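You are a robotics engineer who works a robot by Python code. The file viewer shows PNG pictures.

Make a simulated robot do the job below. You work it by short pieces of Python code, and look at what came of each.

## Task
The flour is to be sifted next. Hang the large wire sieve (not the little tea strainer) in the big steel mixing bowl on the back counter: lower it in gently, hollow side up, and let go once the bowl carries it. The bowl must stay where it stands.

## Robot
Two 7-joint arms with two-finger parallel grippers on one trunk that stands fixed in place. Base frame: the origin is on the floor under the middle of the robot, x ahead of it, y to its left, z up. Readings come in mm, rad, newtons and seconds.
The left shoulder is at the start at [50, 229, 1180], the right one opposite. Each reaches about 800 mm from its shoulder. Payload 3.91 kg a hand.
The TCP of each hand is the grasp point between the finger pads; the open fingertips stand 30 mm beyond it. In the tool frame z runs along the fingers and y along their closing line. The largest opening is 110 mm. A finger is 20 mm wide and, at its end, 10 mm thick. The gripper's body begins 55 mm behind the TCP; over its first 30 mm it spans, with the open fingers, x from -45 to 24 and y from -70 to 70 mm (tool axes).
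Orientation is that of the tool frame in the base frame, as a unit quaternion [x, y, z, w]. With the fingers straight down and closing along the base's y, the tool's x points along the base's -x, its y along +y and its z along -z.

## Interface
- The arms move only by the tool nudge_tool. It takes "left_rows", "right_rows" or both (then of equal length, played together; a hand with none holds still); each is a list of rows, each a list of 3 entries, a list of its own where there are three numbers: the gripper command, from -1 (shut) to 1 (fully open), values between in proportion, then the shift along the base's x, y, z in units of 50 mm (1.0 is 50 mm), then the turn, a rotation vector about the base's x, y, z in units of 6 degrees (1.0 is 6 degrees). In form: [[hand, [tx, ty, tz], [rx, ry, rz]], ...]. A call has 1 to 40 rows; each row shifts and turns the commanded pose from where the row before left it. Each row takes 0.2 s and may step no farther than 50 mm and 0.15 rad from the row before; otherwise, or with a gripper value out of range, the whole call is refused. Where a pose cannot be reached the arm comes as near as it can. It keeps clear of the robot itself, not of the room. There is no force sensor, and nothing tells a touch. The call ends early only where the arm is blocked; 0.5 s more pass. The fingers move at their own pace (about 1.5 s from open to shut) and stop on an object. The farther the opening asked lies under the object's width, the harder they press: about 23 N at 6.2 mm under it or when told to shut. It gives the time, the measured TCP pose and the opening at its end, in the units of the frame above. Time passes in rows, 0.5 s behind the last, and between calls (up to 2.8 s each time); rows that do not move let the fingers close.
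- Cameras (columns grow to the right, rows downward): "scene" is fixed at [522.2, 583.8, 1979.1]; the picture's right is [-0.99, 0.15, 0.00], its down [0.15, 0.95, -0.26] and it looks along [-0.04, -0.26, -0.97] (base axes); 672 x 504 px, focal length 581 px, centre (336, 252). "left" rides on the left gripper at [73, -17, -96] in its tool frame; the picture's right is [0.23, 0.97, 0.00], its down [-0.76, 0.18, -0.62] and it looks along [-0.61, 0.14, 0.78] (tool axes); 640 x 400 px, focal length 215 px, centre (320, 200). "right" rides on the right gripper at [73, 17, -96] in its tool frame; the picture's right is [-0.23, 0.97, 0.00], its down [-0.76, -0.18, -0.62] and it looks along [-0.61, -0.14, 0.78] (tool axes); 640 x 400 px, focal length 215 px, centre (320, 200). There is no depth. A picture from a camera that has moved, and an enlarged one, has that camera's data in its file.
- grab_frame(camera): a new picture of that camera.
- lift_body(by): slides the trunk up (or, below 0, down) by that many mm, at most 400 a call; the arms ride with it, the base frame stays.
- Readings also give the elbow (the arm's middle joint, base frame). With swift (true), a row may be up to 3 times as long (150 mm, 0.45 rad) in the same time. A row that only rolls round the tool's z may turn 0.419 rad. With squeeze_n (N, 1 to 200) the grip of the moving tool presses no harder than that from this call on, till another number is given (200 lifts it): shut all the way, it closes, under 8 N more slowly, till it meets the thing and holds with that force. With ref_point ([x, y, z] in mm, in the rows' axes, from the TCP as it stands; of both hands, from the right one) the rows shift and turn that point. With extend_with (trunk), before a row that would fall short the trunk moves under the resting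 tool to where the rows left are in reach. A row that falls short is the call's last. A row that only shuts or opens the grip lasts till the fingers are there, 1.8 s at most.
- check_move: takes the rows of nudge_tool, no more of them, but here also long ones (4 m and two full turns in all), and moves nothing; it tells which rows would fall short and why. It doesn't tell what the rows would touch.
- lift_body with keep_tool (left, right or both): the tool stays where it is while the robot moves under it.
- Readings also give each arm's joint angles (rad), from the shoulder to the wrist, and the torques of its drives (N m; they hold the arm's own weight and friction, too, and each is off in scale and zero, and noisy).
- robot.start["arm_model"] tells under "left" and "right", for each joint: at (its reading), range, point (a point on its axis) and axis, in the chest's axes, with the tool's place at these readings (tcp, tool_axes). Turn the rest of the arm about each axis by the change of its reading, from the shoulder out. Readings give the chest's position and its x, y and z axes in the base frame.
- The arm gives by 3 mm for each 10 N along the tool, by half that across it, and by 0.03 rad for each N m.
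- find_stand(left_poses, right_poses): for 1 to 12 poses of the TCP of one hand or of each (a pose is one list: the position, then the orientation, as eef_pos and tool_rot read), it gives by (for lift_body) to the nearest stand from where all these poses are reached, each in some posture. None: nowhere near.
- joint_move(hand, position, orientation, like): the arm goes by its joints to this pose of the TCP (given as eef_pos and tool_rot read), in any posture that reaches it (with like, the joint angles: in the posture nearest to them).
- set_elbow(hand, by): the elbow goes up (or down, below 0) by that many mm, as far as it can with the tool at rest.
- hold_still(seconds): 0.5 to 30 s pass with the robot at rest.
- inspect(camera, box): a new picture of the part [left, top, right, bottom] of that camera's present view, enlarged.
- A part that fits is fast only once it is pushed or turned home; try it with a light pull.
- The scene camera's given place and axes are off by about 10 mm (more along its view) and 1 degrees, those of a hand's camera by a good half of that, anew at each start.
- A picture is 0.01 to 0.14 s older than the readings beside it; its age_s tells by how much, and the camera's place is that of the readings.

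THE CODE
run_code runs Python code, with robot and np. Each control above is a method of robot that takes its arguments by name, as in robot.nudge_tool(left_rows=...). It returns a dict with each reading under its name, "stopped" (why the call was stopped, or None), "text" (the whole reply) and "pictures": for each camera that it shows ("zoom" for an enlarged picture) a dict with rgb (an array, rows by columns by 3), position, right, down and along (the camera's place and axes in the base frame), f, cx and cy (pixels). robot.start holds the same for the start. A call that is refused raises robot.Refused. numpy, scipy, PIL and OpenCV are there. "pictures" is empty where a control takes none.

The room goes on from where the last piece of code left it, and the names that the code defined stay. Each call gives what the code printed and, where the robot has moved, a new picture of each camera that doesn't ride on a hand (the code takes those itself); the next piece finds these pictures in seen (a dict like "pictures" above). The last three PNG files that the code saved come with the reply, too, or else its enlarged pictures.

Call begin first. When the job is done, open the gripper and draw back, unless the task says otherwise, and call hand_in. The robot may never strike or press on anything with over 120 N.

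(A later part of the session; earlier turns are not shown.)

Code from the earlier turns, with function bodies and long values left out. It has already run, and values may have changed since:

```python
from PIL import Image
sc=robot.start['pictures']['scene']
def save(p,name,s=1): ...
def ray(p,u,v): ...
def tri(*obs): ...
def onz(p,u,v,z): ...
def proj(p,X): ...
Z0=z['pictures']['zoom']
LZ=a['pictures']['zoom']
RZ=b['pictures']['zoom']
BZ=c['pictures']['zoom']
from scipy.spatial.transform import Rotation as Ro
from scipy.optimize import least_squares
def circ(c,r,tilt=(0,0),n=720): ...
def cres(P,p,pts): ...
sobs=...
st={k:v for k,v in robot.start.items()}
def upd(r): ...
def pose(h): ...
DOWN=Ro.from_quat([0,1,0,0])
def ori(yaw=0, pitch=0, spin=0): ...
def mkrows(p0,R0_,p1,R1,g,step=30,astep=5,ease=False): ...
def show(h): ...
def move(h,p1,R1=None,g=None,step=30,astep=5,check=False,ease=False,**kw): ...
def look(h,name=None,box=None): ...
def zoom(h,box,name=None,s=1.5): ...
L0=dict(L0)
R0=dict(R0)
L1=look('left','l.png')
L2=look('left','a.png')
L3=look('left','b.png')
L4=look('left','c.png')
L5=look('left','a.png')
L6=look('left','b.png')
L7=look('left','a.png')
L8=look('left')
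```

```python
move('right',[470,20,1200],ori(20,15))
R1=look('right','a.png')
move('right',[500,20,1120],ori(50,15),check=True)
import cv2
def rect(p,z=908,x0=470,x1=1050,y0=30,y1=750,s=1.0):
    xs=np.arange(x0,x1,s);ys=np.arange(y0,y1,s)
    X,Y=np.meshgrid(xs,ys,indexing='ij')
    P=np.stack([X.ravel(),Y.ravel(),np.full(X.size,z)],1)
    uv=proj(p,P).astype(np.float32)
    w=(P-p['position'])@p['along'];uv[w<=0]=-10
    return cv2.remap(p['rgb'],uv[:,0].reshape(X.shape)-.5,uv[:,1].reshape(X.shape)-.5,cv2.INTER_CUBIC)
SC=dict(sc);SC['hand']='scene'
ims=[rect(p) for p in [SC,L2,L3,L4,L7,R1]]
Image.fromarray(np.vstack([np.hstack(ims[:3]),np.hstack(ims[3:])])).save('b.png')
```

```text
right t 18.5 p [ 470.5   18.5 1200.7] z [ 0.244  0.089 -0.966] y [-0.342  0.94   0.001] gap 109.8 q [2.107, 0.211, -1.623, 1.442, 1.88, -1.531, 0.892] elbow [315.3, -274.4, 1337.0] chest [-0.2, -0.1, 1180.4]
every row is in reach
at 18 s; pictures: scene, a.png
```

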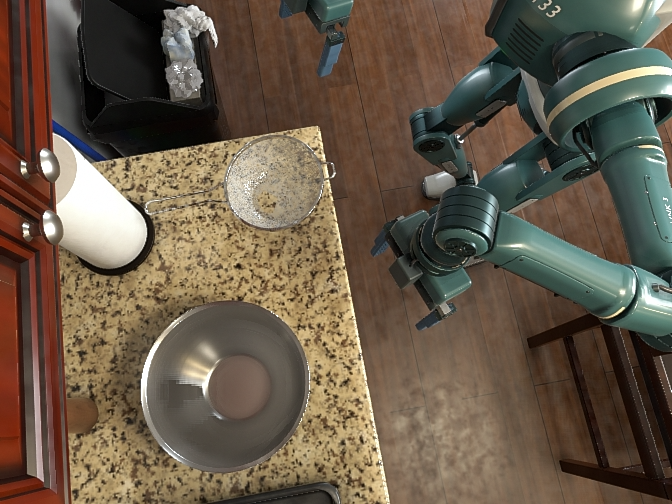

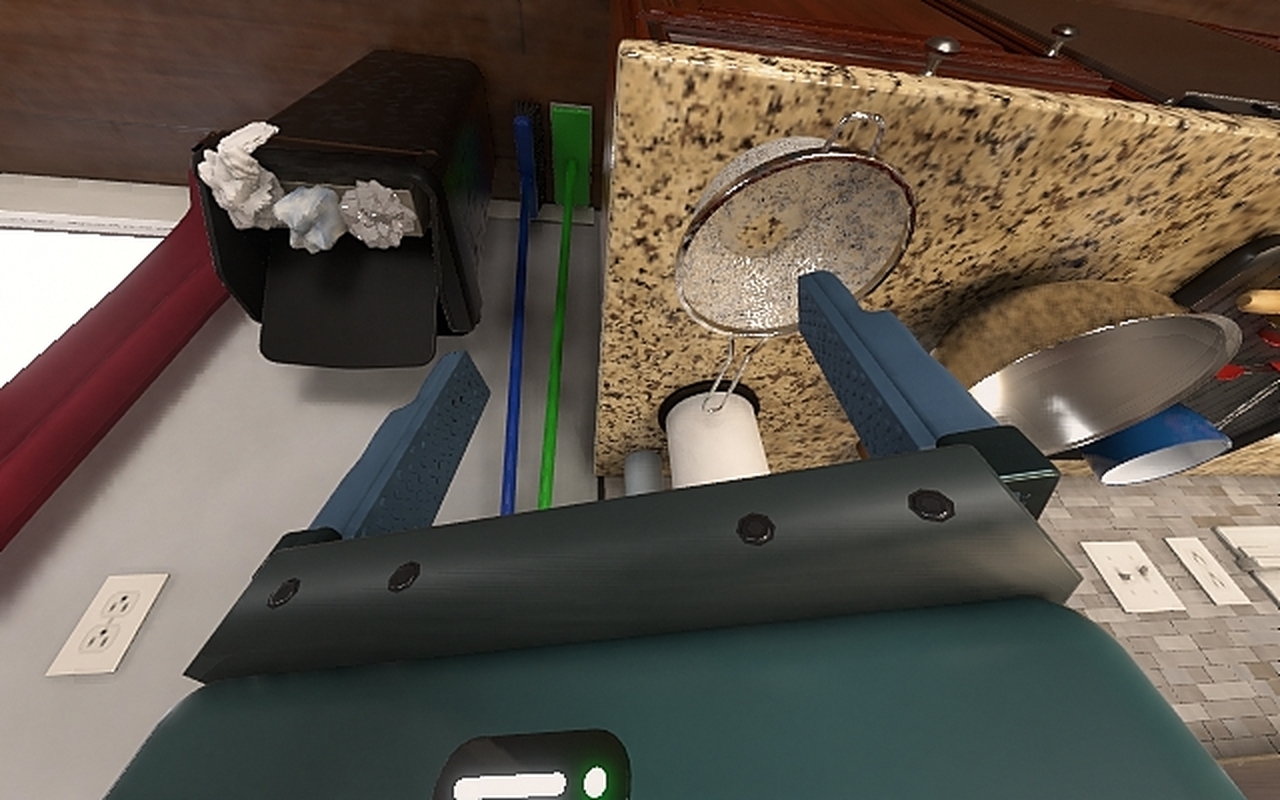

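```python
move('right',[500,20,1120],ori(50,15))
R2=look('right','a.png'); R2s=zoom('right',[215,70,435,230],'c.png')
def matches(pa,pb,z=908,half=18,srch=28):
    A=cv2.cvtColor(rect(pa,z),cv2.COLOR_RGB2GRAY).astype(np.float32);B=cv2.cvtColor(rect(pb,z),cv2.COLOR_RGB2GRAY).astype(np.float32)
    A=cv2.GaussianBlur(A,(0,0),1.2);B=cv2.GaussianBlur(B,(0,0),1.2)
    out=[]
    for i in range(half+12,A.shape[0]-half-srch,22):
        for j in range(half+srch,A.shape[1]-half-srch,22):
            T=A[i-half:i+half+1,j-half:j+half+1]
            if T.std()<12 or T.min()<1 or np.abs(cv2.Laplacian(T,cv2.CV_32F)).mean()<1.5: continue
            i0=max(0,i-half-srch)
            S=B[i0:i+half+srch+1,j-half-srch:j+half+srch+1]
            m=cv2.matchTemplate(S,T,cv2.TM_CCOEFF_NORMED)
            k=np.unravel_index(m.argmax(),m.shape)
            if m[k]<0.8 or min(k)==0 or k[0]==m.shape[0]-1 or k[1]==m.shape[1]-1: continue
            m2=m.copy();m2[max(0,k[0]-5):k[0]+6,max(0,k[1]-5):k[1]+6]=0
            if m2.max()>0.62: continue
            sub=lambda a,b,c:0.5*(a-c)/(a-2*b+c)
            di=sub(m[k[0]-1,k[1]],m[k],m[k[0]+1,k[1]]);dj=sub(m[k[0],k[1]-1],m[k],m[k[0],k[1]+1])
            Pa=[470+i,30+j,z];Pb=[470+i0+k[0]+half+di,30+j-srch+k[1]+dj,z]
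            out.append(np.concatenate([proj(pa,Pa)[0],proj(pb,Pb)[0]]))
    return np.array(out)
V=[SC,L0,L1,L2,L3,L4,L5,L7,L8,R0,R1,R2]
M={}
for a in range(len(V)):
    for b in range(a+1,len(V)):
        m=matches(V[a],V[b])
        if len(m)>=4: M[a,b]=m
print({k:len(v) for k,v in M.items()})
```

```text
right t 20.3 p [ 500.2   20.4 1119.1] z [ 0.164  0.197 -0.967] y [-0.765  0.644  0.001] gap 109.8 q [1.883, 0.255, -1.607, 1.44, 1.784, -1.403, 0.325] elbow [343.0, -288.8, 1273.0] chest [-0.0, -0.1, 1180.4]
{(0, 1): 138, (0, 2): 168, (0, 3): 153, (0, 4): 179, (0, 5): 171, (0, 6): 155, (0, 7): 132, (0, 8): 151, (0, 9): 124, (0, 10): 142, (0, 11): 63, (1, 2): 132, (1, 3): 117, (1, 4): 110, (1, 5): 121, (1, 6): 139, (1, 7): 102, (1, 8): 126, (1, 9): 89, (1, 10): 85, (1, 11): 33, (2, 3): 155, (2, 4): 162, (2, 5): 160, (2, 6): 174, (2, 7): 139, (2, 8): 182, (2, 9): 99, (2, 10): 96, (2, 11): 32, (3, 4): 158, (3, 5): 134, (3, 6): 129, (3, 7): 122, (3, 8): 153, (3, 9): 101, (3, 10): 93, (3, 11): 14, (4, 5): 159, (4, 6): 142, (4, 7): 127, (4, 8): 134, (4, 9): 91, (4, 10): 111, (4, 11): 45, (5, 6): 163, (5, 7): 148, (5, 8): 135, (5, 9): 102, (5, 10): 131, (5, 11): 44, (6, 7): 136, (6, 8): 147, (6, 9): 109, (6, 10): 117, (6, 11): 48, (7, 8): 116, (7, 9): 97, (7, 10): 98, (7, 11): 35, (8, 9): 104, (8, 10): 95, (8, 11): 17, (9, 10): 125, (9, 11): 35, (10, 11): 72}
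at 20 s; pictures: scene, a.png, c.png
```

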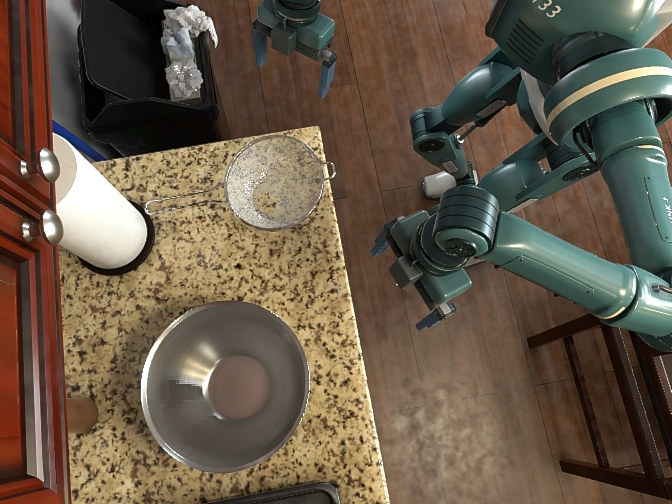

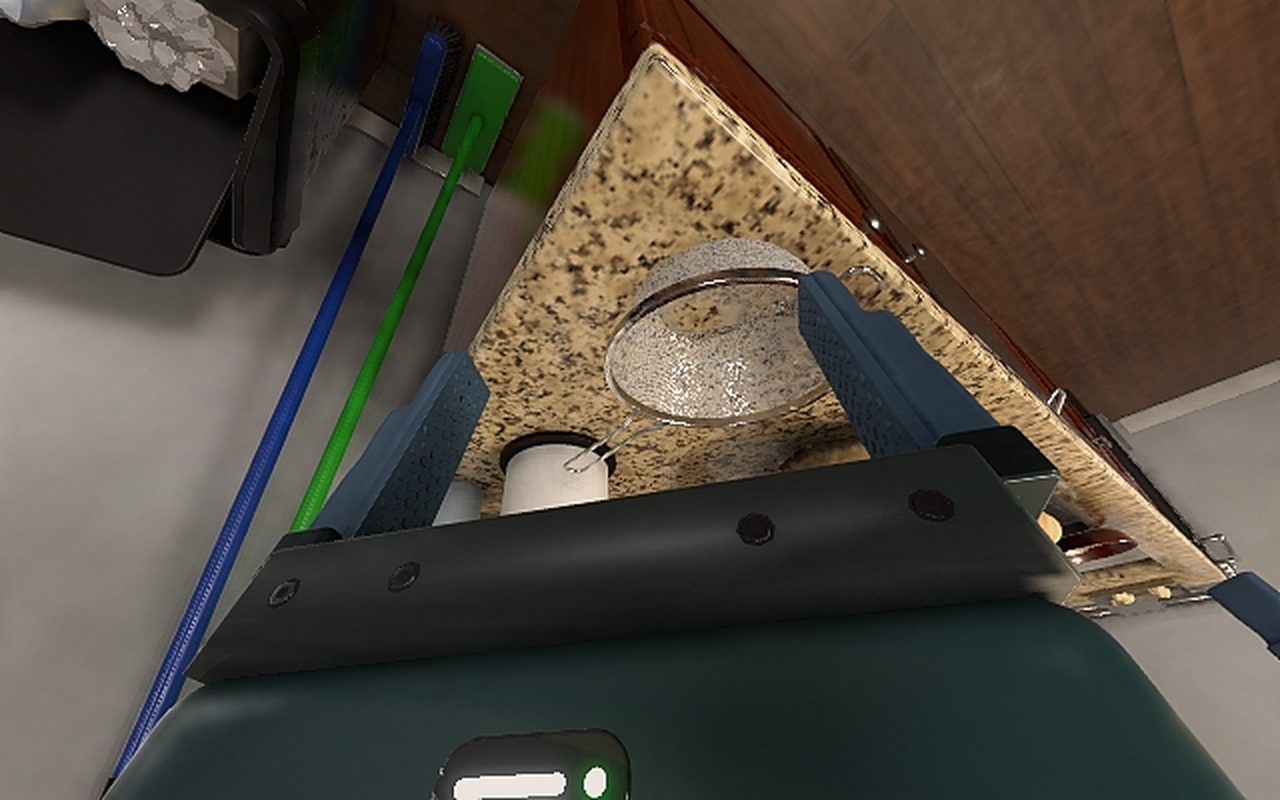

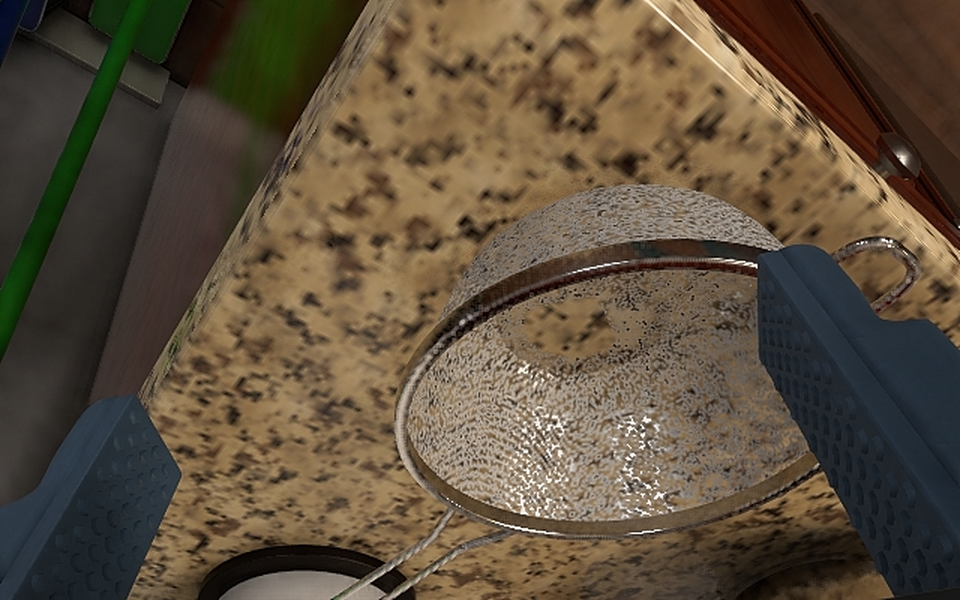

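```python
idx={'scene':0,'left':6,'right':12}
def corr(p,x=None,extra=None):
    if x is None:x=CAL
    k=idx[p['hand']];q=dict(p)
    A=np.stack([p['right'],p['down'],p['along']],1).astype(float)
    U,_,Vt=np.linalg.svd(A);A=U@Vt
    pos=np.array(p['position'],float)+A@x[k:k+3]
    A=A@Ro.from_rotvec(np.radians(x[k+3:k+6])).as_matrix()
    if extra is not None:
        pos=pos+extra[:3];A=Ro.from_rotvec(np.radians(extra[3:])).as_matrix()@A
    q['position']=pos;q['right'],q['down'],q['along']=A.T
    return q
def onzs(p,uv,z):
    d=p['along']+np.outer((uv[:,0]-p['cx'])/p['f'],p['right'])+np.outer((uv[:,1]-p['cy'])/p['f'],p['down'])
    return p['position']+d*((z-p['position'][2])/d[:,2])[:,None]
def res(x,ex=True):
    C=[corr(p,x,x[19+6*i:25+6*i]) for i,p in enumerate(V)]
    out=[]
    for (a,b),m in M.items():
        m=m[::3]
        out.append((onzs(C[a],m[:,:2],x[18])-onzs(C[b],m[:,2:],x[18]))[:,:2].ravel()/1.0)
    out.append(x[:18]/np.array([10,10,15,1,1,1]+[6,6,6,.6,.6,.6]*2))
    out.append(x[19:]/np.tile([.4,.4,.4,.08,.08,.08],len(V)))
    return np.concatenate(out)
x0=np.zeros(19+6*len(V));x0[18]=908
s=least_squares(res,x0,loss='soft_l1',x_scale='jac')
CAL=s.x[:19];EX=s.x[19:].reshape(-1,6)
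print(CAL.round(2));print(EX.round(2));print(np.median(np.abs(res(x0))),np.median(np.abs(s.fun)))
cov=np.linalg.inv(s.jac.T@s.jac);print(np.sqrt(np.diag(cov))[:19].round(2))
cc=lambda obs:[(corr(p),q) for p,q in obs]
for p,h in((Z0,'scene'),(BZ,'scene'),(LZ,'left'),(RZ,'right')): p['hand']=h
bobs=[(BZ,np.array([(490,57),(779,350),(450,692),(158,400),(250,155),(680,130),(700,575),(250,620)])/1.5),
      (LZ,np.array([(700,364),(600,387),(530,440),(514,490),(800,378),(860,425),(872,465),(835,535)])/1.5),
      (R0,np.array([(1170,275),(1080,297),(1000,352),(1225,285),(1240,320),(1200,385),(1120,437),(1060,455)])/2),
      (L2,np.array([(620,280),(469,380),(786,385),(640,490),(520,305),(730,310),(740,462),(520,457)])/2),
      (L3,np.array([(780,249),(567,400),(941,355),(730,506),(620,305),(890,280),(620,480)])/2)]
s=least_squares(lambda x:np.concatenate([cres(circ(x[:3],x[3]),p,q) for p,q in cc(bobs)]),[680,530,1020,140],diff_step=1e-3)
print('bowl',s.x.round(1),s.fun.round(1));BOWL=s.x
s=least_squares(lambda x:np.concatenate([cres(circ(x[:3],x[3],x[4:6]),p,q) for p,q in cc(sobs)]),[570,170,985,87,0.01,0.1],diff_step=1e-3)
print('sieve',s.x.round(2),s.fun.round(1));SV=s.x
def ctri(*obs): return tri(*[(corr(p),u,v) for p,u,v in obs])
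print('hook',ctri((Z0,598,203),(RZ,472/1.5,79/1.5),(LZ,250/1.5,116/1.5),(L5,513/2,225/2),(R1,867/2,117/2)))
print('tip',ctri((Z0,46,317),(RZ,482/1.5,524/1.5),(LZ,238/1.5,443/1.5),(L4,519/2,443/2),(R1,709/2,410/2)))
print('neck1',ctri((Z0,232,266),(RZ,464/1.5,418/1.5),(LZ,231/1.5,360/1.5),(L7,297/2,84/2)))
print('neck2',ctri((Z0,235,294),(RZ,494/1.5,415/1.5),(LZ,256/1.5,364/1.5),(L7,325/2,123/2)))
```

```text
[ 2.8000e-01 -2.3500e+00  3.0230e+01  5.6000e-01 -1.7000e-01  1.4500e+00
 -3.7100e+00 -5.9300e+00 -2.2000e+00  2.1000e-01 -5.0000e-02  4.7000e-01
  6.0700e+00  2.1000e-01  3.1000e-01 -2.1000e-01 -8.4000e-01  4.6000e-01
  9.1253e+02]
[[-0.   -0.01 -0.01 -0.   -0.   -0.  ]
 [ 0.05 -0.17 -0.17 -0.05  0.02  0.01]
 [ 0.83  0.47 -0.21 -0.02  0.13 -0.04]
 [-0.11 -0.55  0.17 -0.02 -0.    0.05]
 [-0.32 -0.1   0.97  0.12 -0.   -0.  ]
 [ 0.37 -0.28 -0.84  0.03  0.07  0.01]
 [-1.5   0.19  0.91  0.08 -0.18 -0.04]
 [-0.18  0.26 -0.6   0.01 -0.    0.01]
 [-0.06  0.04  0.24 -0.04 -0.14 -0.02]
 [ 0.22  0.19 -0.1   0.03 -0.   -0.02]
 [-0.32  0.43  0.12 -0.03  0.02  0.06]
 [ 0.75 -1.44 -0.07  0.02 -0.03 -0.07]]
4.753193230792306 0.0691601164921849
[2.04 1.86 1.87 0.12 0.13 0.12 0.7  1.29 1.28 0.05 0.07 0.07 0.94 1.46
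 1.27 0.06 0.09 0.08 1.8 ]
bowl [ 688.6  499.3 1035.7  129.7] [-0.7  0.3  1.8 -0.2 -2.6 -0.8  0.9 -1.7  0.5  0.8  0.9  0.2  0.2  1.3
 -0.7 -5.4  1.2 -2.  -1.  -2.2 -1.   0.9  1.5  3.6  0.5  0.7  0.4 -0.2
  1.4  1.2  1.1  0.8 -1.1 -0.6  1.2  0.5  0.2  1.5 -0.2]
sieve [ 5.6830e+02  1.6271e+02  9.9050e+02  8.9080e+01 -2.0000e-02  8.0000e-02] [-1.4  0.1 -0.6 -0.6  0.5 -0.4  1.1  1.2 -0.3  2.3 -2.5 -0.4 -0.7 -0.4
 -0.8  1.6  1.9 -0.1 -1.9 -0.1 -0.1  0.2  0.7]
hook (array([ 458.6,  163.8, 1003.1]), [0.4, 1.8, 0.6, 1.1, 1.6])
tip (array([804.2, 161.4, 966. ]), [0.4, 1.7, 0.3, 0.6, 1.6])
neck1 (array([685.6, 154.7, 982.4]), [1.5, 2.1, 1.8, 1.6])
neck2 (array([686.4, 173. , 982.9]), [2.1, 1.7, 1.1, 2.2])
at 20 s; pictures: none, as the robot has not moved
```

```python
sil=[(R2s,np.array([(445,310),(470,262),(500,228),(550,200),(600,187),(650,185),(700,194),(750,220),(780,245)])/1.5),
     (L1,np.array([(300,75),(350,68),(400,85),(450,125),(480,170),(495,215)])/2),
     (L6,np.array([(480,345),(530,341),(580,353),(615,385),(632,425)])/2)]
RS=Ro.from_rotvec([-0.01,0.1,0]);CS=np.array([568.3,162.7,991.5])
def silres(x):
    a,b,n=x;out=[]
    for p,q in cc(sil):
        for u,v in q:
            o,d=ray(p,u,v);P=RS.inv().apply(o+np.outer(np.arange(50,600,.5),d)-CS)
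            f=((np.hypot(P[:,0],P[:,1])/a)**n+(np.abs(P[:,2])/b)**n)**(1/n)
            out.append((f.min()-1)*80)
    return np.array(out)
s=least_squares(silres,[85,80,2.1],diff_step=1e-3);print(s.x,s.fun.round(1))
print('patch',ctri((Z0,400,297),(RZ,455/1.5,232/1.5),(LZ,273/1.5,202/1.5),(L4,552/2,188/2)))
zz=zoom('right',[300,110,410,180],'a.png')
zz2=zoom('scene',[215,130,345,235],'b.png')
```

```text
[79.36632478 83.94023989  2.62572544] [-2.7 -0.8  0.7  0.7  0.5  0.5  0.7  0.4  0.6 -0.2  1.3  0.6 -1.3 -2.1
  1.1  1.3 -0.8 -0.  -1.2  0.6]
patch (array([590. , 167.4, 914.1]), [0.7, 1.2, 0.6, 0.1])
at 20 s; pictures: a.png, b.png
```

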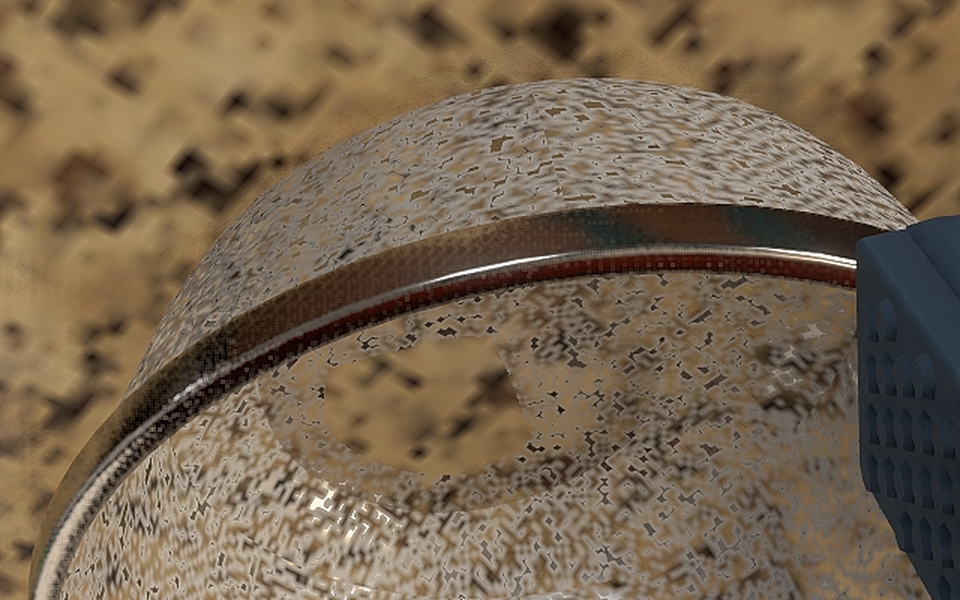

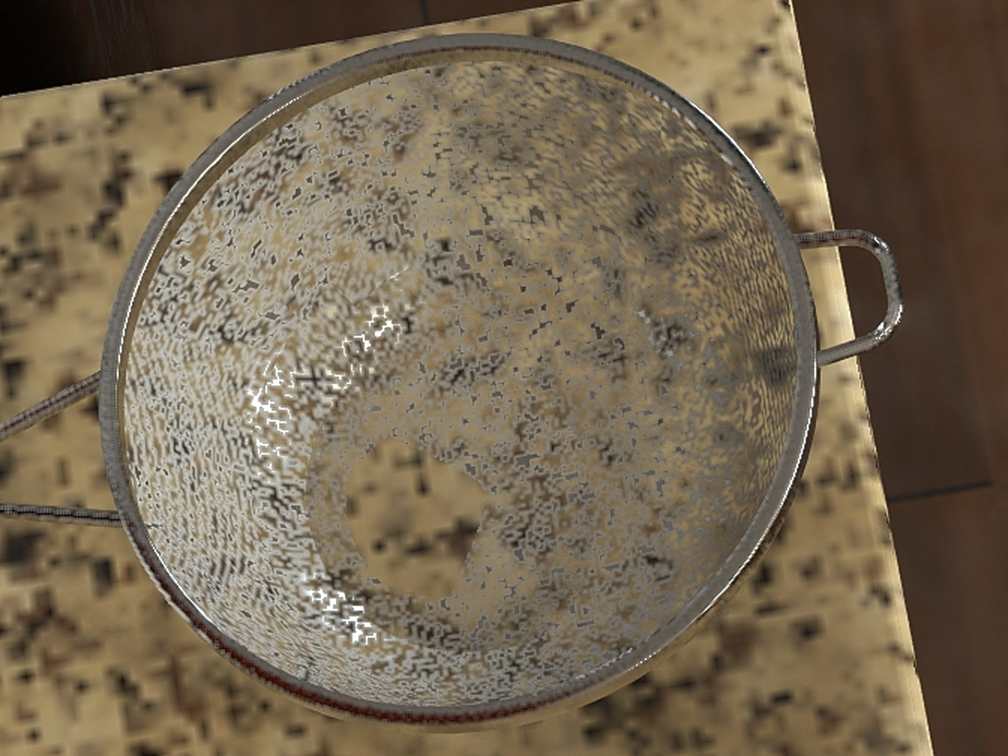

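```python
AM=robot.start['arm_model']
def fk(h,q,chest=(0,0,1180.3)):
    m=AM[h];R=Ro.identity();t=np.zeros(3);pts=[]
    for i in range(7):
        p=np.array(m['point'][i]);a=np.array(m['axis'][i]);a=a/np.linalg.norm(a)
        pts.append(R.apply(p)+t+chest)
        Ri=Ro.from_rotvec(a*(q[i]-m['at'][i]))
        t=R.apply(p-Ri.apply(p))+t;R=R*Ri
    return R.apply(m['tcp'])+t+chest, R*Ro.from_matrix(np.array(m['tool_axes']).T), pts
print(fk('left',st['left_joint angles'])[0],st['left_eef_pos'])
def ik(h,p,R,q0,chest=(0,0,1180.3),w=0.02):
    rg=np.array(AM[h]['range']);q0=np.clip(q0,rg[:,0]+1e-3,rg[:,1]-1e-3)
    def f(q):
        a,b,_=fk(h,q,np.array(chest));return np.concatenate([(a-p)/100,(b*R.inv()).as_rotvec()*3,w*(q-q0)])
    s=least_squares(f,q0,bounds=(rg[:,0],rg[:,1]));return s.x,np.linalg.norm(s.fun[:6])
# sieve frame: x toward handle, z up
RS=Ro.from_rotvec([-0.01,0.095,0]);CS=np.array([568.3,162.7,991.5])
def gpose(C,Rs,alpha=65,lean=5,depth=-10):
    Rz=Ro.from_euler('z',alpha-90,degrees=True)
    Rt=Rs*Rz*Ro.from_euler('x',-lean,degrees=True)*DOWN
    rim=C+Rs.apply(Rz.apply([0,86.7,0]))
    return rim+Rt.apply([0,0,depth]),Rt
gp,gR=gpose(CS,RS);print(gp,gR.as_matrix().round(2))
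for yaw in (100,115,130):
    Rs=Ro.from_euler('z',yaw,degrees=True);C=np.array([688.6,499.3,1040])+Rs.apply([-27,0,0])
    pp,pR=gpose(C,Rs);wr=pp-pR.apply([0,0,190]);print(yaw,pp.round(),np.linalg.norm(wr-[50,229,1180]).round(),np.linalg.norm(wr+[0,0,120]-[50,229,1180]).round())
    for q0 in ([-0.9,2.2,1.1,1.3,-1.2,1.5,-2.5],[2,0.5,-1.6,1.3,1.8,-1.5,0.5],[2,.5,-1.6,1.3,-1.3,1.5,-2.5]):
        qa,ea=ik('left',gp,gR,np.array(q0));qb,eb=ik('left',pp,pR,qa)
        print('   ',qa.round(2),round(ea,3),fk('left',qa)[2][3].round(),qb.round(2),round(eb,3),fk('left',qb)[2][3].round())
```

```text
[ 401.01662788  418.63970359 1180.38964734] [400.8, 419.1, 1179.5]
[606.04973745 242.14472106 997.11352619] [[-0.9   0.41 -0.13]
 [ 0.42  0.9  -0.09]
 [ 0.08 -0.14 -0.99]]
100 [ 609.  495. 1050.] 609.0 632.0
    [-1.15  2.57  0.89  1.29 -1.02  1.25 -3.  ] 0.648 [ 300.  385. 1278.] [-1.15  2.57  0.32  0.59 -0.48  1.32 -2.16] 0.119 [ 298.  393. 1270.]
    [ 1.63  0.42 -1.71  0.76  1.82 -1.63 -0.1 ] 0.0 [ 341.  337. 1194.] [ 1.71  0.6  -1.77  0.29  1.76 -1.57  1.  ] 0.0 [ 315.  388. 1214.]
    [ 1.51  0.53 -1.42  1.03 -1.57  1.69 -3.  ] 0.354 [ 327.  369. 1167.] [ 1.66  0.61 -1.46  0.3  -1.66  1.62 -2.14] 0.001 [ 315.  389. 1206.]
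115 [ 612.  475. 1050.] 602.0 625.0
    [-1.15  2.57  0.89  1.29 -1.02  1.25 -3.  ] 0.648 [ 300.  385. 1278.] [-1.15  2.57  0.44  0.63 -0.61  1.31 -1.81] 0.08 [ 299.  391. 1271.]
    [ 1.63  0.42 -1.71  0.76  1.82 -1.63 -0.1 ] 0.0 [ 341.  337. 1194.] [ 1.73  0.66 -1.79  0.49  1.75 -1.54  1.39] 0.001 [ 305.  403. 1218.]
    [ 1.51  0.53 -1.42  1.03 -1.57  1.69 -3.  ] 0.354 [ 327.  369. 1167.] [ 1.64  0.66 -1.44  0.49 -1.69  1.62 -1.75] 0.0 [ 306.  403. 1202.]
130 [ 621.  456. 1050.] 601.0 625.0
    [-1.15  2.57  0.89  1.29 -1.02  1.25 -3.  ] 0.648 [ 300.  385. 1278.] [-1.15  2.57  0.54  0.68 -0.74  1.31 -1.46] 0.112 [ 300.  389. 1273.]
    [ 1.63  0.42 -1.71  0.76  1.82 -1.63 -0.1 ] 0.0 [ 341.  337. 1194.] [ 1.74  0.62 -1.8   0.49  1.74 -1.54  1.7 ] 0.001 [ 311.  392. 1219.]
    [ 1.51  0.53 -1.42  1.03 -1.57  1.69 -3.  ] 0.354 [ 327.  369. 1167.] [ 1.64  0.62 -1.44  0.49 -1.71  1.62 -1.44] 0.0 [ 313.  393. 1202.]
at 20 s; pictures: none, as the robot has not moved
```

```python
r=upd(robot.lift_body(by=75));print(r['stopped']);show('left');show('right')
ch=np.array(st['chest position'])
tp=np.array([450,330,1200]);tR=ori(0,5)
q,e=ik('left',tp,tR,np.array([1.3,0.9,-1.7,1.6,1.8,-1.6,0.3]),ch);print(q.round(2),e,fk('left',q,ch)[2][3])
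try:
    r=upd(robot.joint_move(hand='left',position=tp.tolist(),orientation=tR.as_quat().tolist(),like=q.tolist()));print(r['text'])
except robot.Refused as e: print('refused',e)
show('left')
```

```text
None
left t 21.8 p [ 402.8  419.2 1254.5] z [ 0.25   0.08  -0.965] y [-0.339  0.941 -0.01 ] gap 110.2 q [-0.503, 1.81, 0.969, 1.864, -1.417, 1.745, -2.323] elbow [101.9, 525.4, 1326.3] chest [0.4, 0.0, 1252.7]
right t 21.8 p [ 500.9   20.9 1193.3] z [ 0.164  0.197 -0.967] y [-0.765  0.644  0.001] gap 109.8 q [1.897, 0.251, -1.623, 1.436, 1.799, -1.396, 0.323] elbow [338.9, -286.5, 1349.2] chest [0.4, 0.0, 1252.7]
[ 1.8   1.1  -1.43  1.76  1.69 -1.82  0.68] 0.00012094342219060321 [ 203.0695192   496.74398796 1291.48247509]
t: 27.4
left_eef_pos: [449.5, 330.1, 1200.1]
left_tool_rot: [-0.002, 0.999, 0.0, 0.043]
left_finger_gap: 110.2
left_joint angles: [1.733, 1.101, -1.354, 1.768, 1.662, -1.841, 0.686]
left_joint torques: [9.89, -1.92, 5.81, -0.4, -0.13, 0.05, 0.0]
left_elbow: [205.8, 496.4, 1288.2]
right_eef_pos: [500.8, 20.2, 1194.8]
right_tool_rot: [-0.418, 0.899, 0.055, 0.118]
right_finger_gap: 109.8
right_joint angles: [1.887, 0.253, -1.618, 1.44, 1.787, -1.396, 0.326]
right_joint torques: [10.38, 0.24, 8.08, -1.83, 0.1, 0.37, 0.13]
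right_elbow: [338.8, -287.4, 1352.5]
trunk travel left (down, up): [-475.0, 28.0]
chest position: [-0.5, -0.2, 1257.6]
chest axes: [[1.0, 0.0, -0.0001], [0.0, 1.0, 0.0], [0.0001, 0.0, 1.0]]
left t 27.4 p [ 449.5  330.1 1200.1] z [ 0.086  0.    -0.996] y [-0.004  1.    -0.   ] gap 110.2 q [1.733, 1.101, -1.354, 1.768, 1.662, -1.841, 0.686] elbow [205.8, 496.4, 1288.2] chest [-0.5, -0.2, 1257.6]
at 27 s; pictures: scene
```

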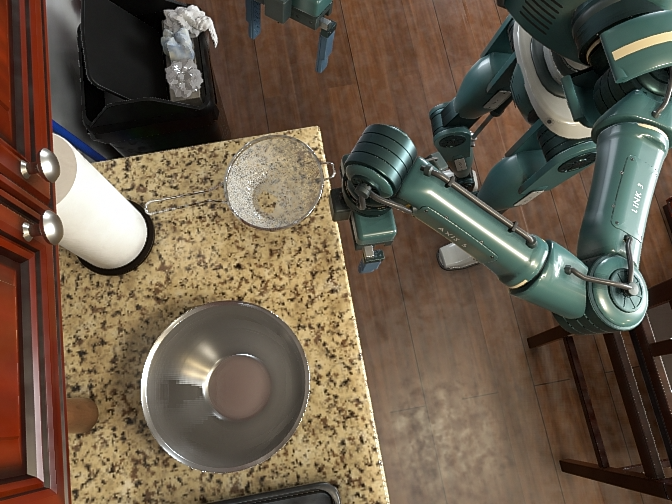

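```python
def gval(mm): return mm/55-1
gp,gR=gpose(CS,RS,alpha=90,lean=4,depth=-10);print(gp,gR.as_matrix().round(3))
move('left',gp-gR.apply([0,0,120]),gR,g=gval(44))
move('left',gp-gR.apply([0,0,45]),gR,step=20)
G1=look('left','a.png')
move('right',[380,60,1100],ori(40,50),check=True)
```

```text
[ 569.20476295  250.19280294 1000.55751416] [[-0.995 -0.007 -0.095]
 [ 0.     0.997 -0.08 ]
 [ 0.095 -0.079 -0.992]]
left t 29.1 p [ 580.6  258.8 1119.2] z [-0.094 -0.076 -0.993] y [-0.004  0.997 -0.076] gap 43.9 q [1.587, 0.574, -1.415, 1.012, 1.606, -1.77, 0.452] elbow [321.5, 380.7, 1266.4] chest [-0.7, -0.1, 1257.6]
left t 30.3 p [ 572.7  253.8 1044.6] z [-0.094 -0.082 -0.992] y [-0.002  0.997 -0.082] gap 43.9 q [1.499, 0.606, -1.504, 1.084, 1.623, -1.613, 0.475] elbow [315.0, 387.0, 1236.2] chest [-0.3, -0.7, 1254.2]
every row is in reach
at 31 s; pictures: scene, a.png
```

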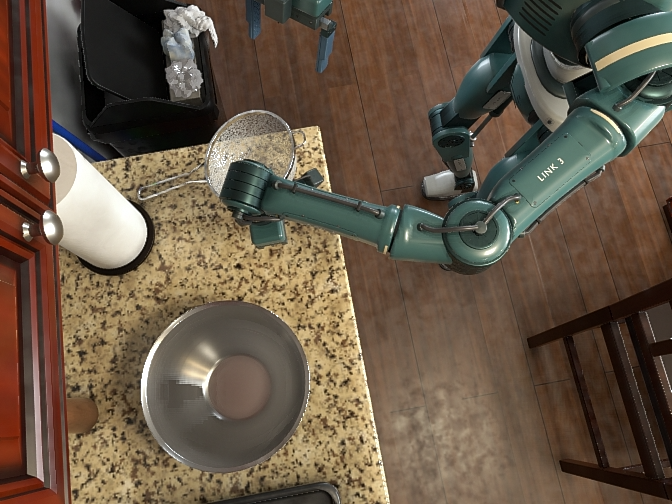

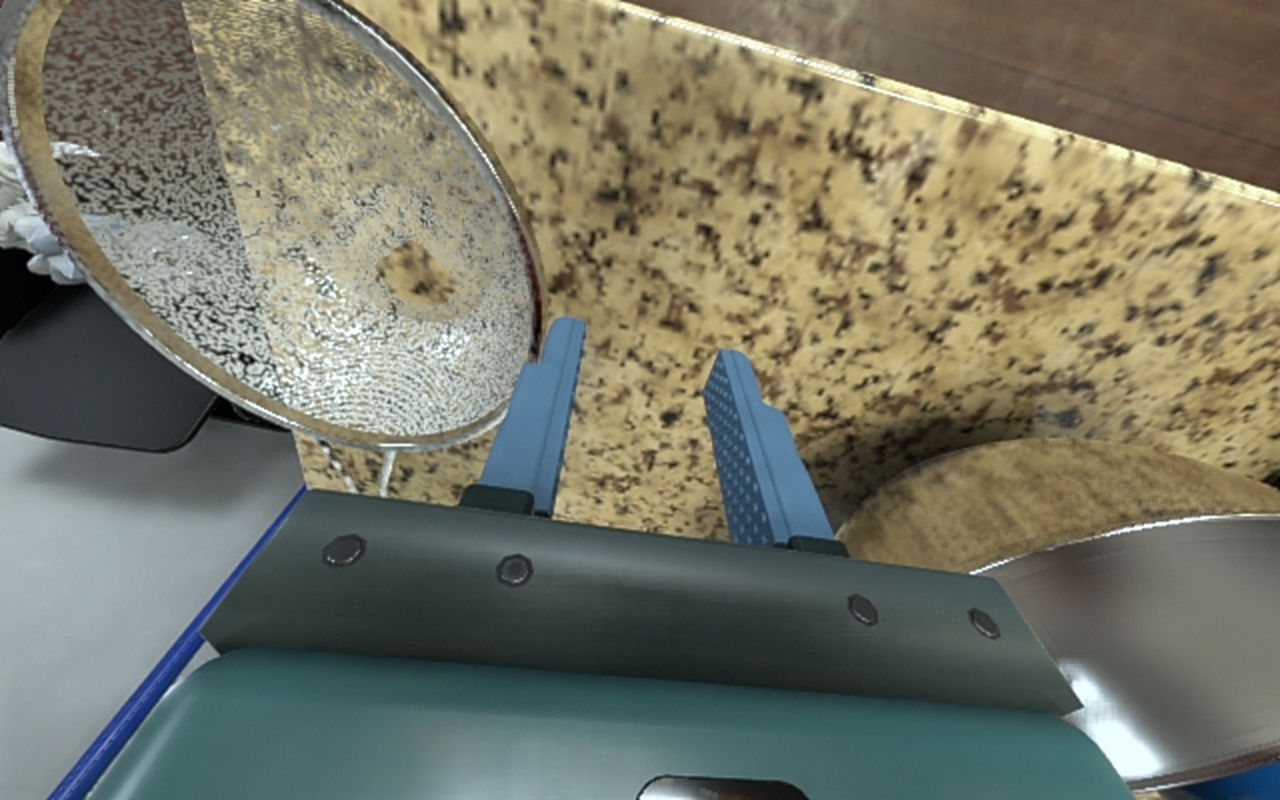

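```python
za=zoom('scene',[120,80,360,260],'a.png')
Ra=look('right','b.png')
r=upd(robot.hold_still(seconds=1.0))
zb=zoom('scene',[120,80,360,260],'c.png')
G2=look('left')
print(np.abs(G2['rgb'].astype(int)-G1['rgb']).mean())
show('left')
```

```text
17.062696614583334
left t 33.0 p [ 572.2  253.4 1044.9] z [-0.092 -0.082 -0.992] y [-0.002  0.997 -0.082] gap 43.9 q [1.499, 0.607, -1.504, 1.087, 1.623, -1.613, 0.478] elbow [314.7, 390.6, 1238.8] chest [-0.3, -0.7, 1254.2]
at 33 s; pictures: scene, a.png, b.png, c.png
```

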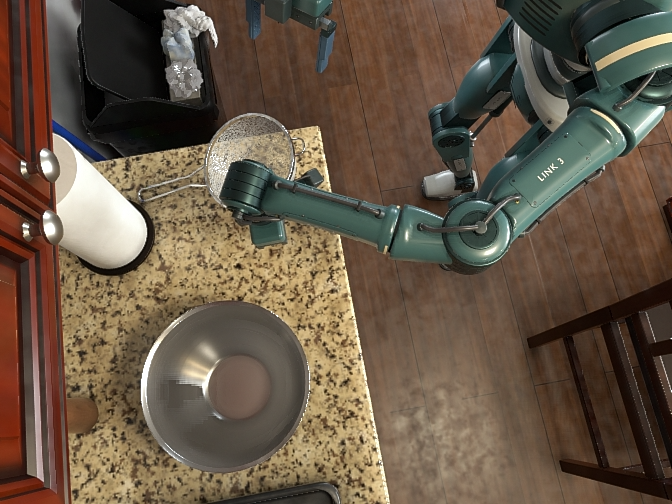

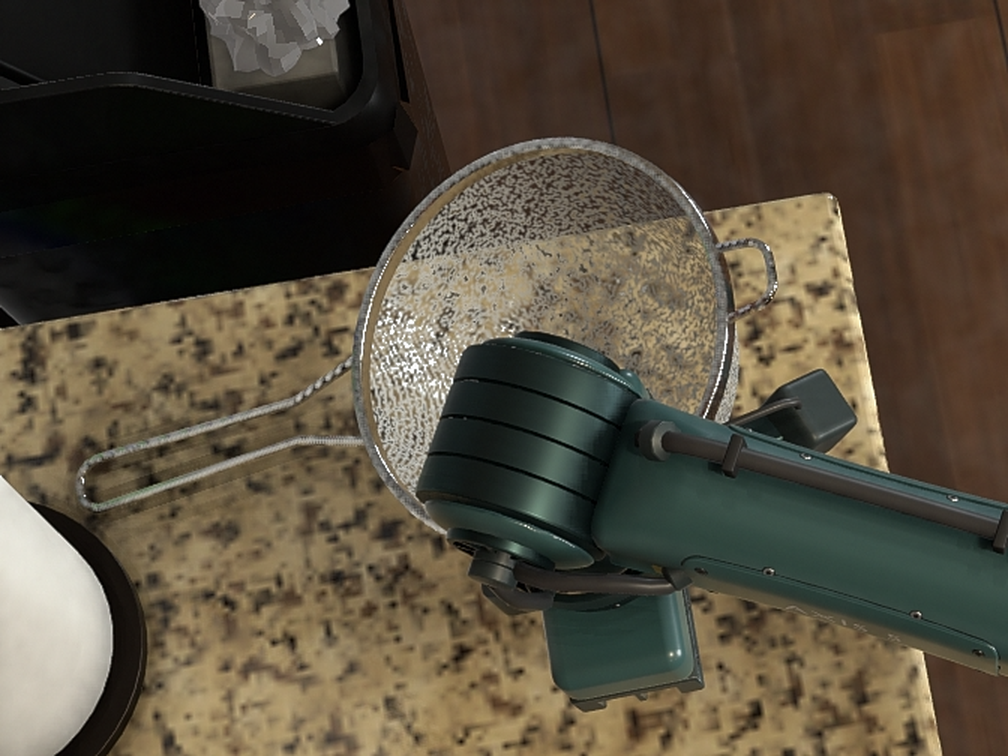

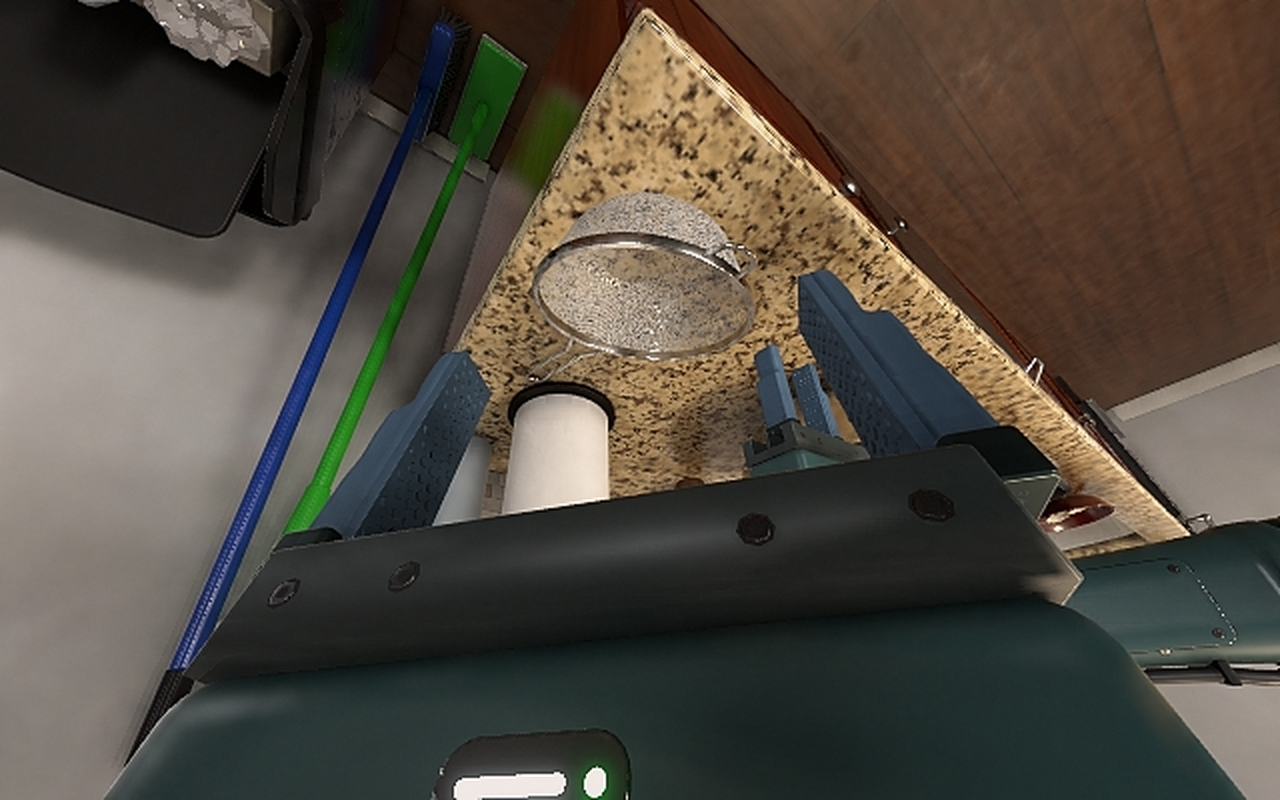

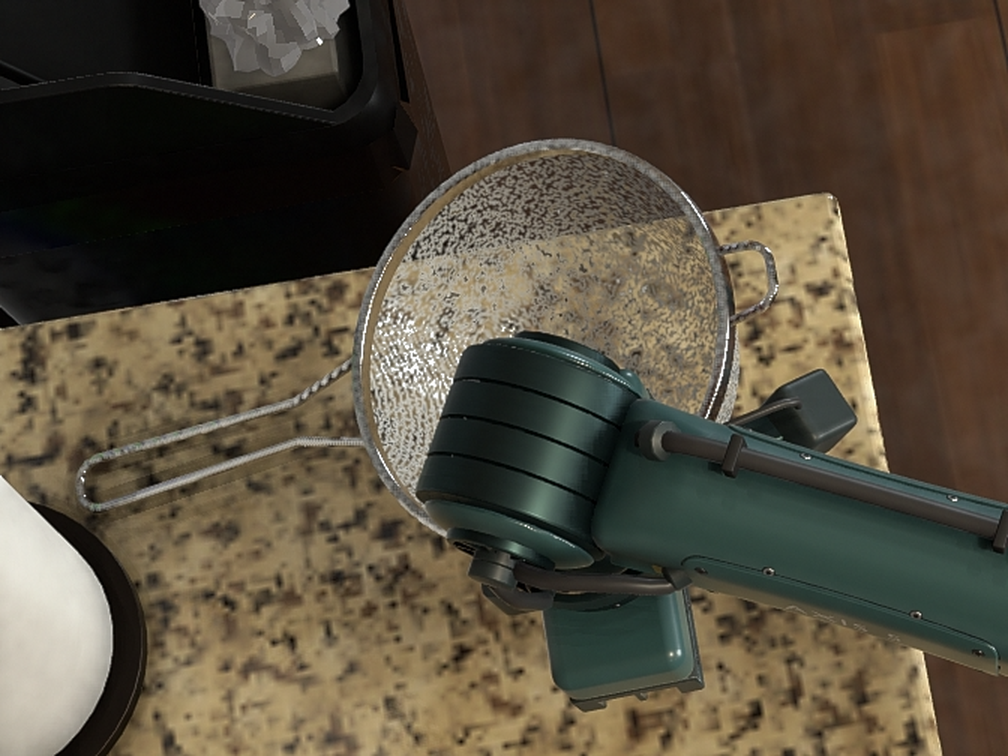

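```python
print('patch',onz(corr(G1),415/2,272/2,913))
p,R=pose('left')
move('left',p+[0,0,60],R,step=15)
move('left',[500,260,1130],ori(-10,5),step=20)
upd(robot.hold_still(seconds=4))
H1=look('left','a.png');Zs=zoom('scene',[120,85,340,250],'b.png');Rs_=zoom('right',[250,85,400,200],'c.png')
```

```text
patch [600.4 121.7 913. ]
left t 34.2 p [ 572.9  254.8 1104.9] z [-0.092 -0.082 -0.992] y [-0.002  0.997 -0.082] gap 43.9 q [1.587, 0.604, -1.459, 1.079, 1.642, -1.73, 0.487] elbow [316.6, 387.8, 1262.8] chest [-0.4, -0.7, 1254.1]
left t 35.6 p [ 500.6  259.5 1131.5] z [ 0.083 -0.017 -0.996] y [ 0.168  0.986 -0.003] gap 43.9 q [1.607, 0.888, -1.415, 1.663, 1.562, -1.679, 0.604] elbow [263.2, 457.3, 1264.2] chest [-0.1, -0.7, 1254.1]
at 40 s; pictures: scene, a.png, b.png, c.png
```

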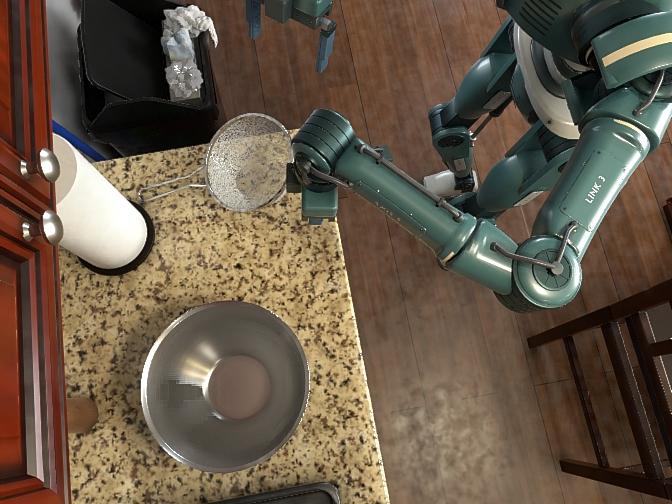

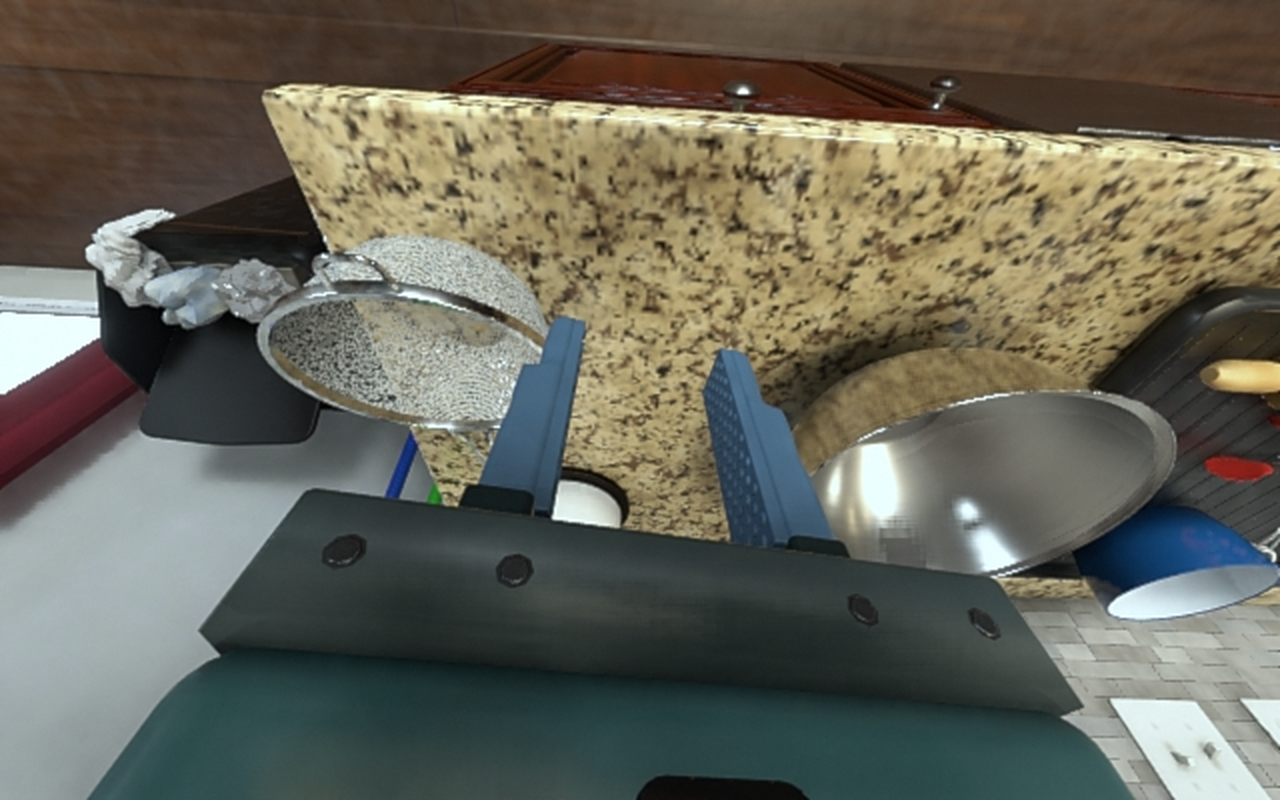

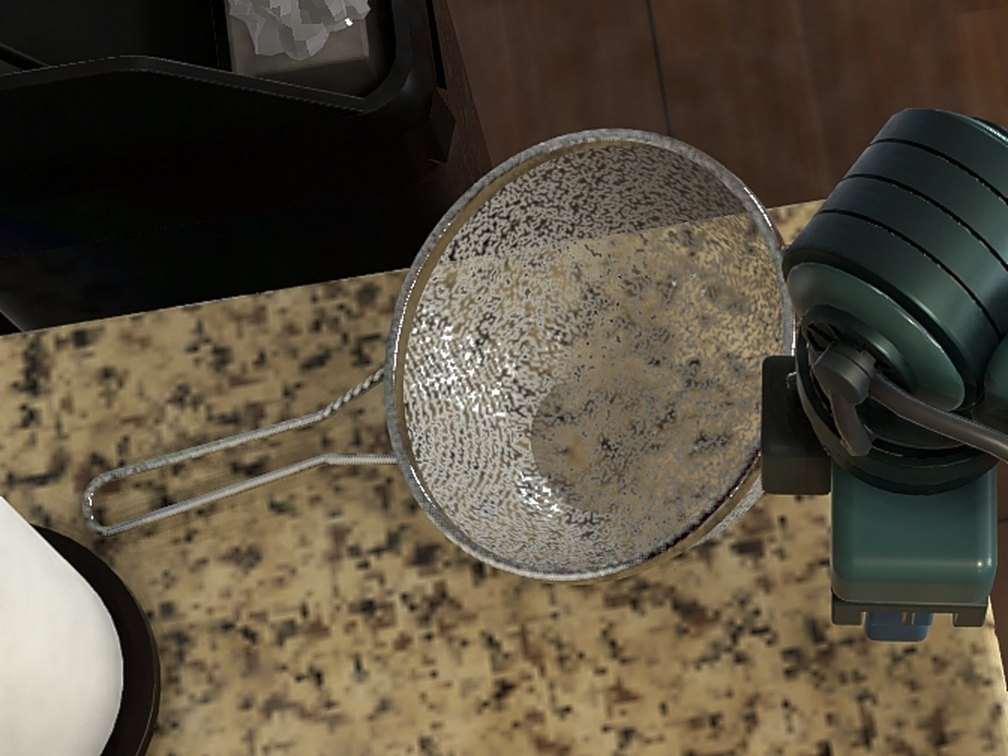

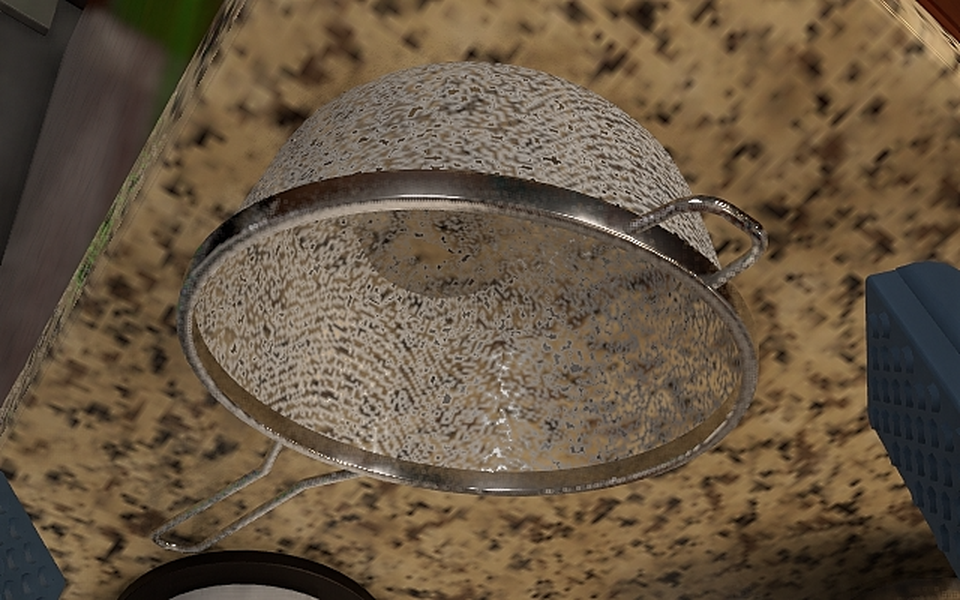

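```python
from PIL import ImageDraw
def fit_sieve(rimobs,ptobs,x0,freeR=False):
    # x: centre(3), yaw,pitch,roll (deg)
    def T(x): return x[:3],Ro.from_euler('ZYX',x[3:6],degrees=True)
    def f(x):
        C,R=T(x);P=R.apply(circ([0,0,0],x[6] if freeR else RR))+C
        out=[cres(P,p,q) for p,q in cc(rimobs)]
        for name,p,u,v in ptobs:
            o,d=ray(corr(p),u,v);X=C+R.apply(KP[name])-o
            out.append(np.cross(X,d)*0.6)
        return np.concatenate(out)
    s=least_squares(f,np.array(list(x0)+([87.] if freeR else []),float),x_scale=1,method='trf',loss='soft_l1',jac='3-point',diff_step=None)
    print('fit',s.x.round(1),'rms',np.sqrt((s.fun**2).mean()).round(2))
    return T(s.x)
RR=86.7;KP={'hook':[-110,0,-1.],'tip':[237,0,-1.]}
rimobs=[(Zs,np.array([(610,134),(500,172),(430,250),(393,360),(410,470),(470,545),(570,576),(680,538),(755,455),(789,320),(765,220),(700,160)])/1.5),
 (Rs_,np.array([(420,204),(300,215),(215,262),(186,325),(215,395),(300,445),(400,478),(520,492),(640,478),(720,432),(752,370),(725,300),(640,243),(540,215)])/1.5),
 (H1,np.array([(360,293),(285,308),(263,340),(290,382),(360,413),(440,427),(450,308),(520,333)])/2)]
C1,R1s=fit_sieve(rimobs,[('tip',Zs,89/1.5,508/1.5),('tip',Rs_,172/1.5,546/1.5),('hook',Rs_,738/1.5,215/1.5)],[600,120,985,5,18,0],True)
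tp=ctri((Zs,89/1.5,508/1.5),(Rs_,172/1.5,546/1.5));print(tp,R1s.inv().apply(tp[0]-C1))
hk=ctri((zb,772/1.5,273/1.5),(Rs_,738/1.5,215/1.5),(H1,345/2,257/2));print(hk,R1s.inv().apply(hk[0]-C1))
def overlay(p,C,R,name,s=1.5,extra=[]):
    q=corr(p);im=Image.fromarray(p['rgb']).resize((int(p['rgb'].shape[1]*s),int(p['rgb'].shape[0]*s)),Image.LANCZOS);d=ImageDraw.Draw(im)
    sets=[(R.apply(circ([0,0,0],RR,n=60))+C,'red'),(R.apply(np.array(list(KP.values())))+C,'lime'),(circ(BOWL[:3],BOWL[3],n=90),'cyan')]+extra
    for P,c in sets:
        P=np.atleast_2d(P);P=P[(P-q['position'])@q['along']>5]
        for u,v in proj(q,P)*s: d.ellipse([u-1.5,v-1.5,u+1.5,v+1.5],fill=c)
    im.save(name)
overlay(Zs,C1,R1s,'a.png');overlay(Rs_,C1,R1s,'b.png');overlay(H1,C1,R1s,'c.png',2)
```

```text
fit [ 607.   121.8 1000.7   -1.6   20.8   -4.6   87.2] rms 0.88
(array([826.3, 115. , 918.4]), [1.3, 1.3]) [234.39067246  -0.56478298   0.75538324]
(array([ 504.5,  125. , 1036.1]), [0.7, 0.8, 0.8]) [-108.37923917    0.58093874   -3.24524215]
at 40 s; pictures: a.png, b.png, c.png
```

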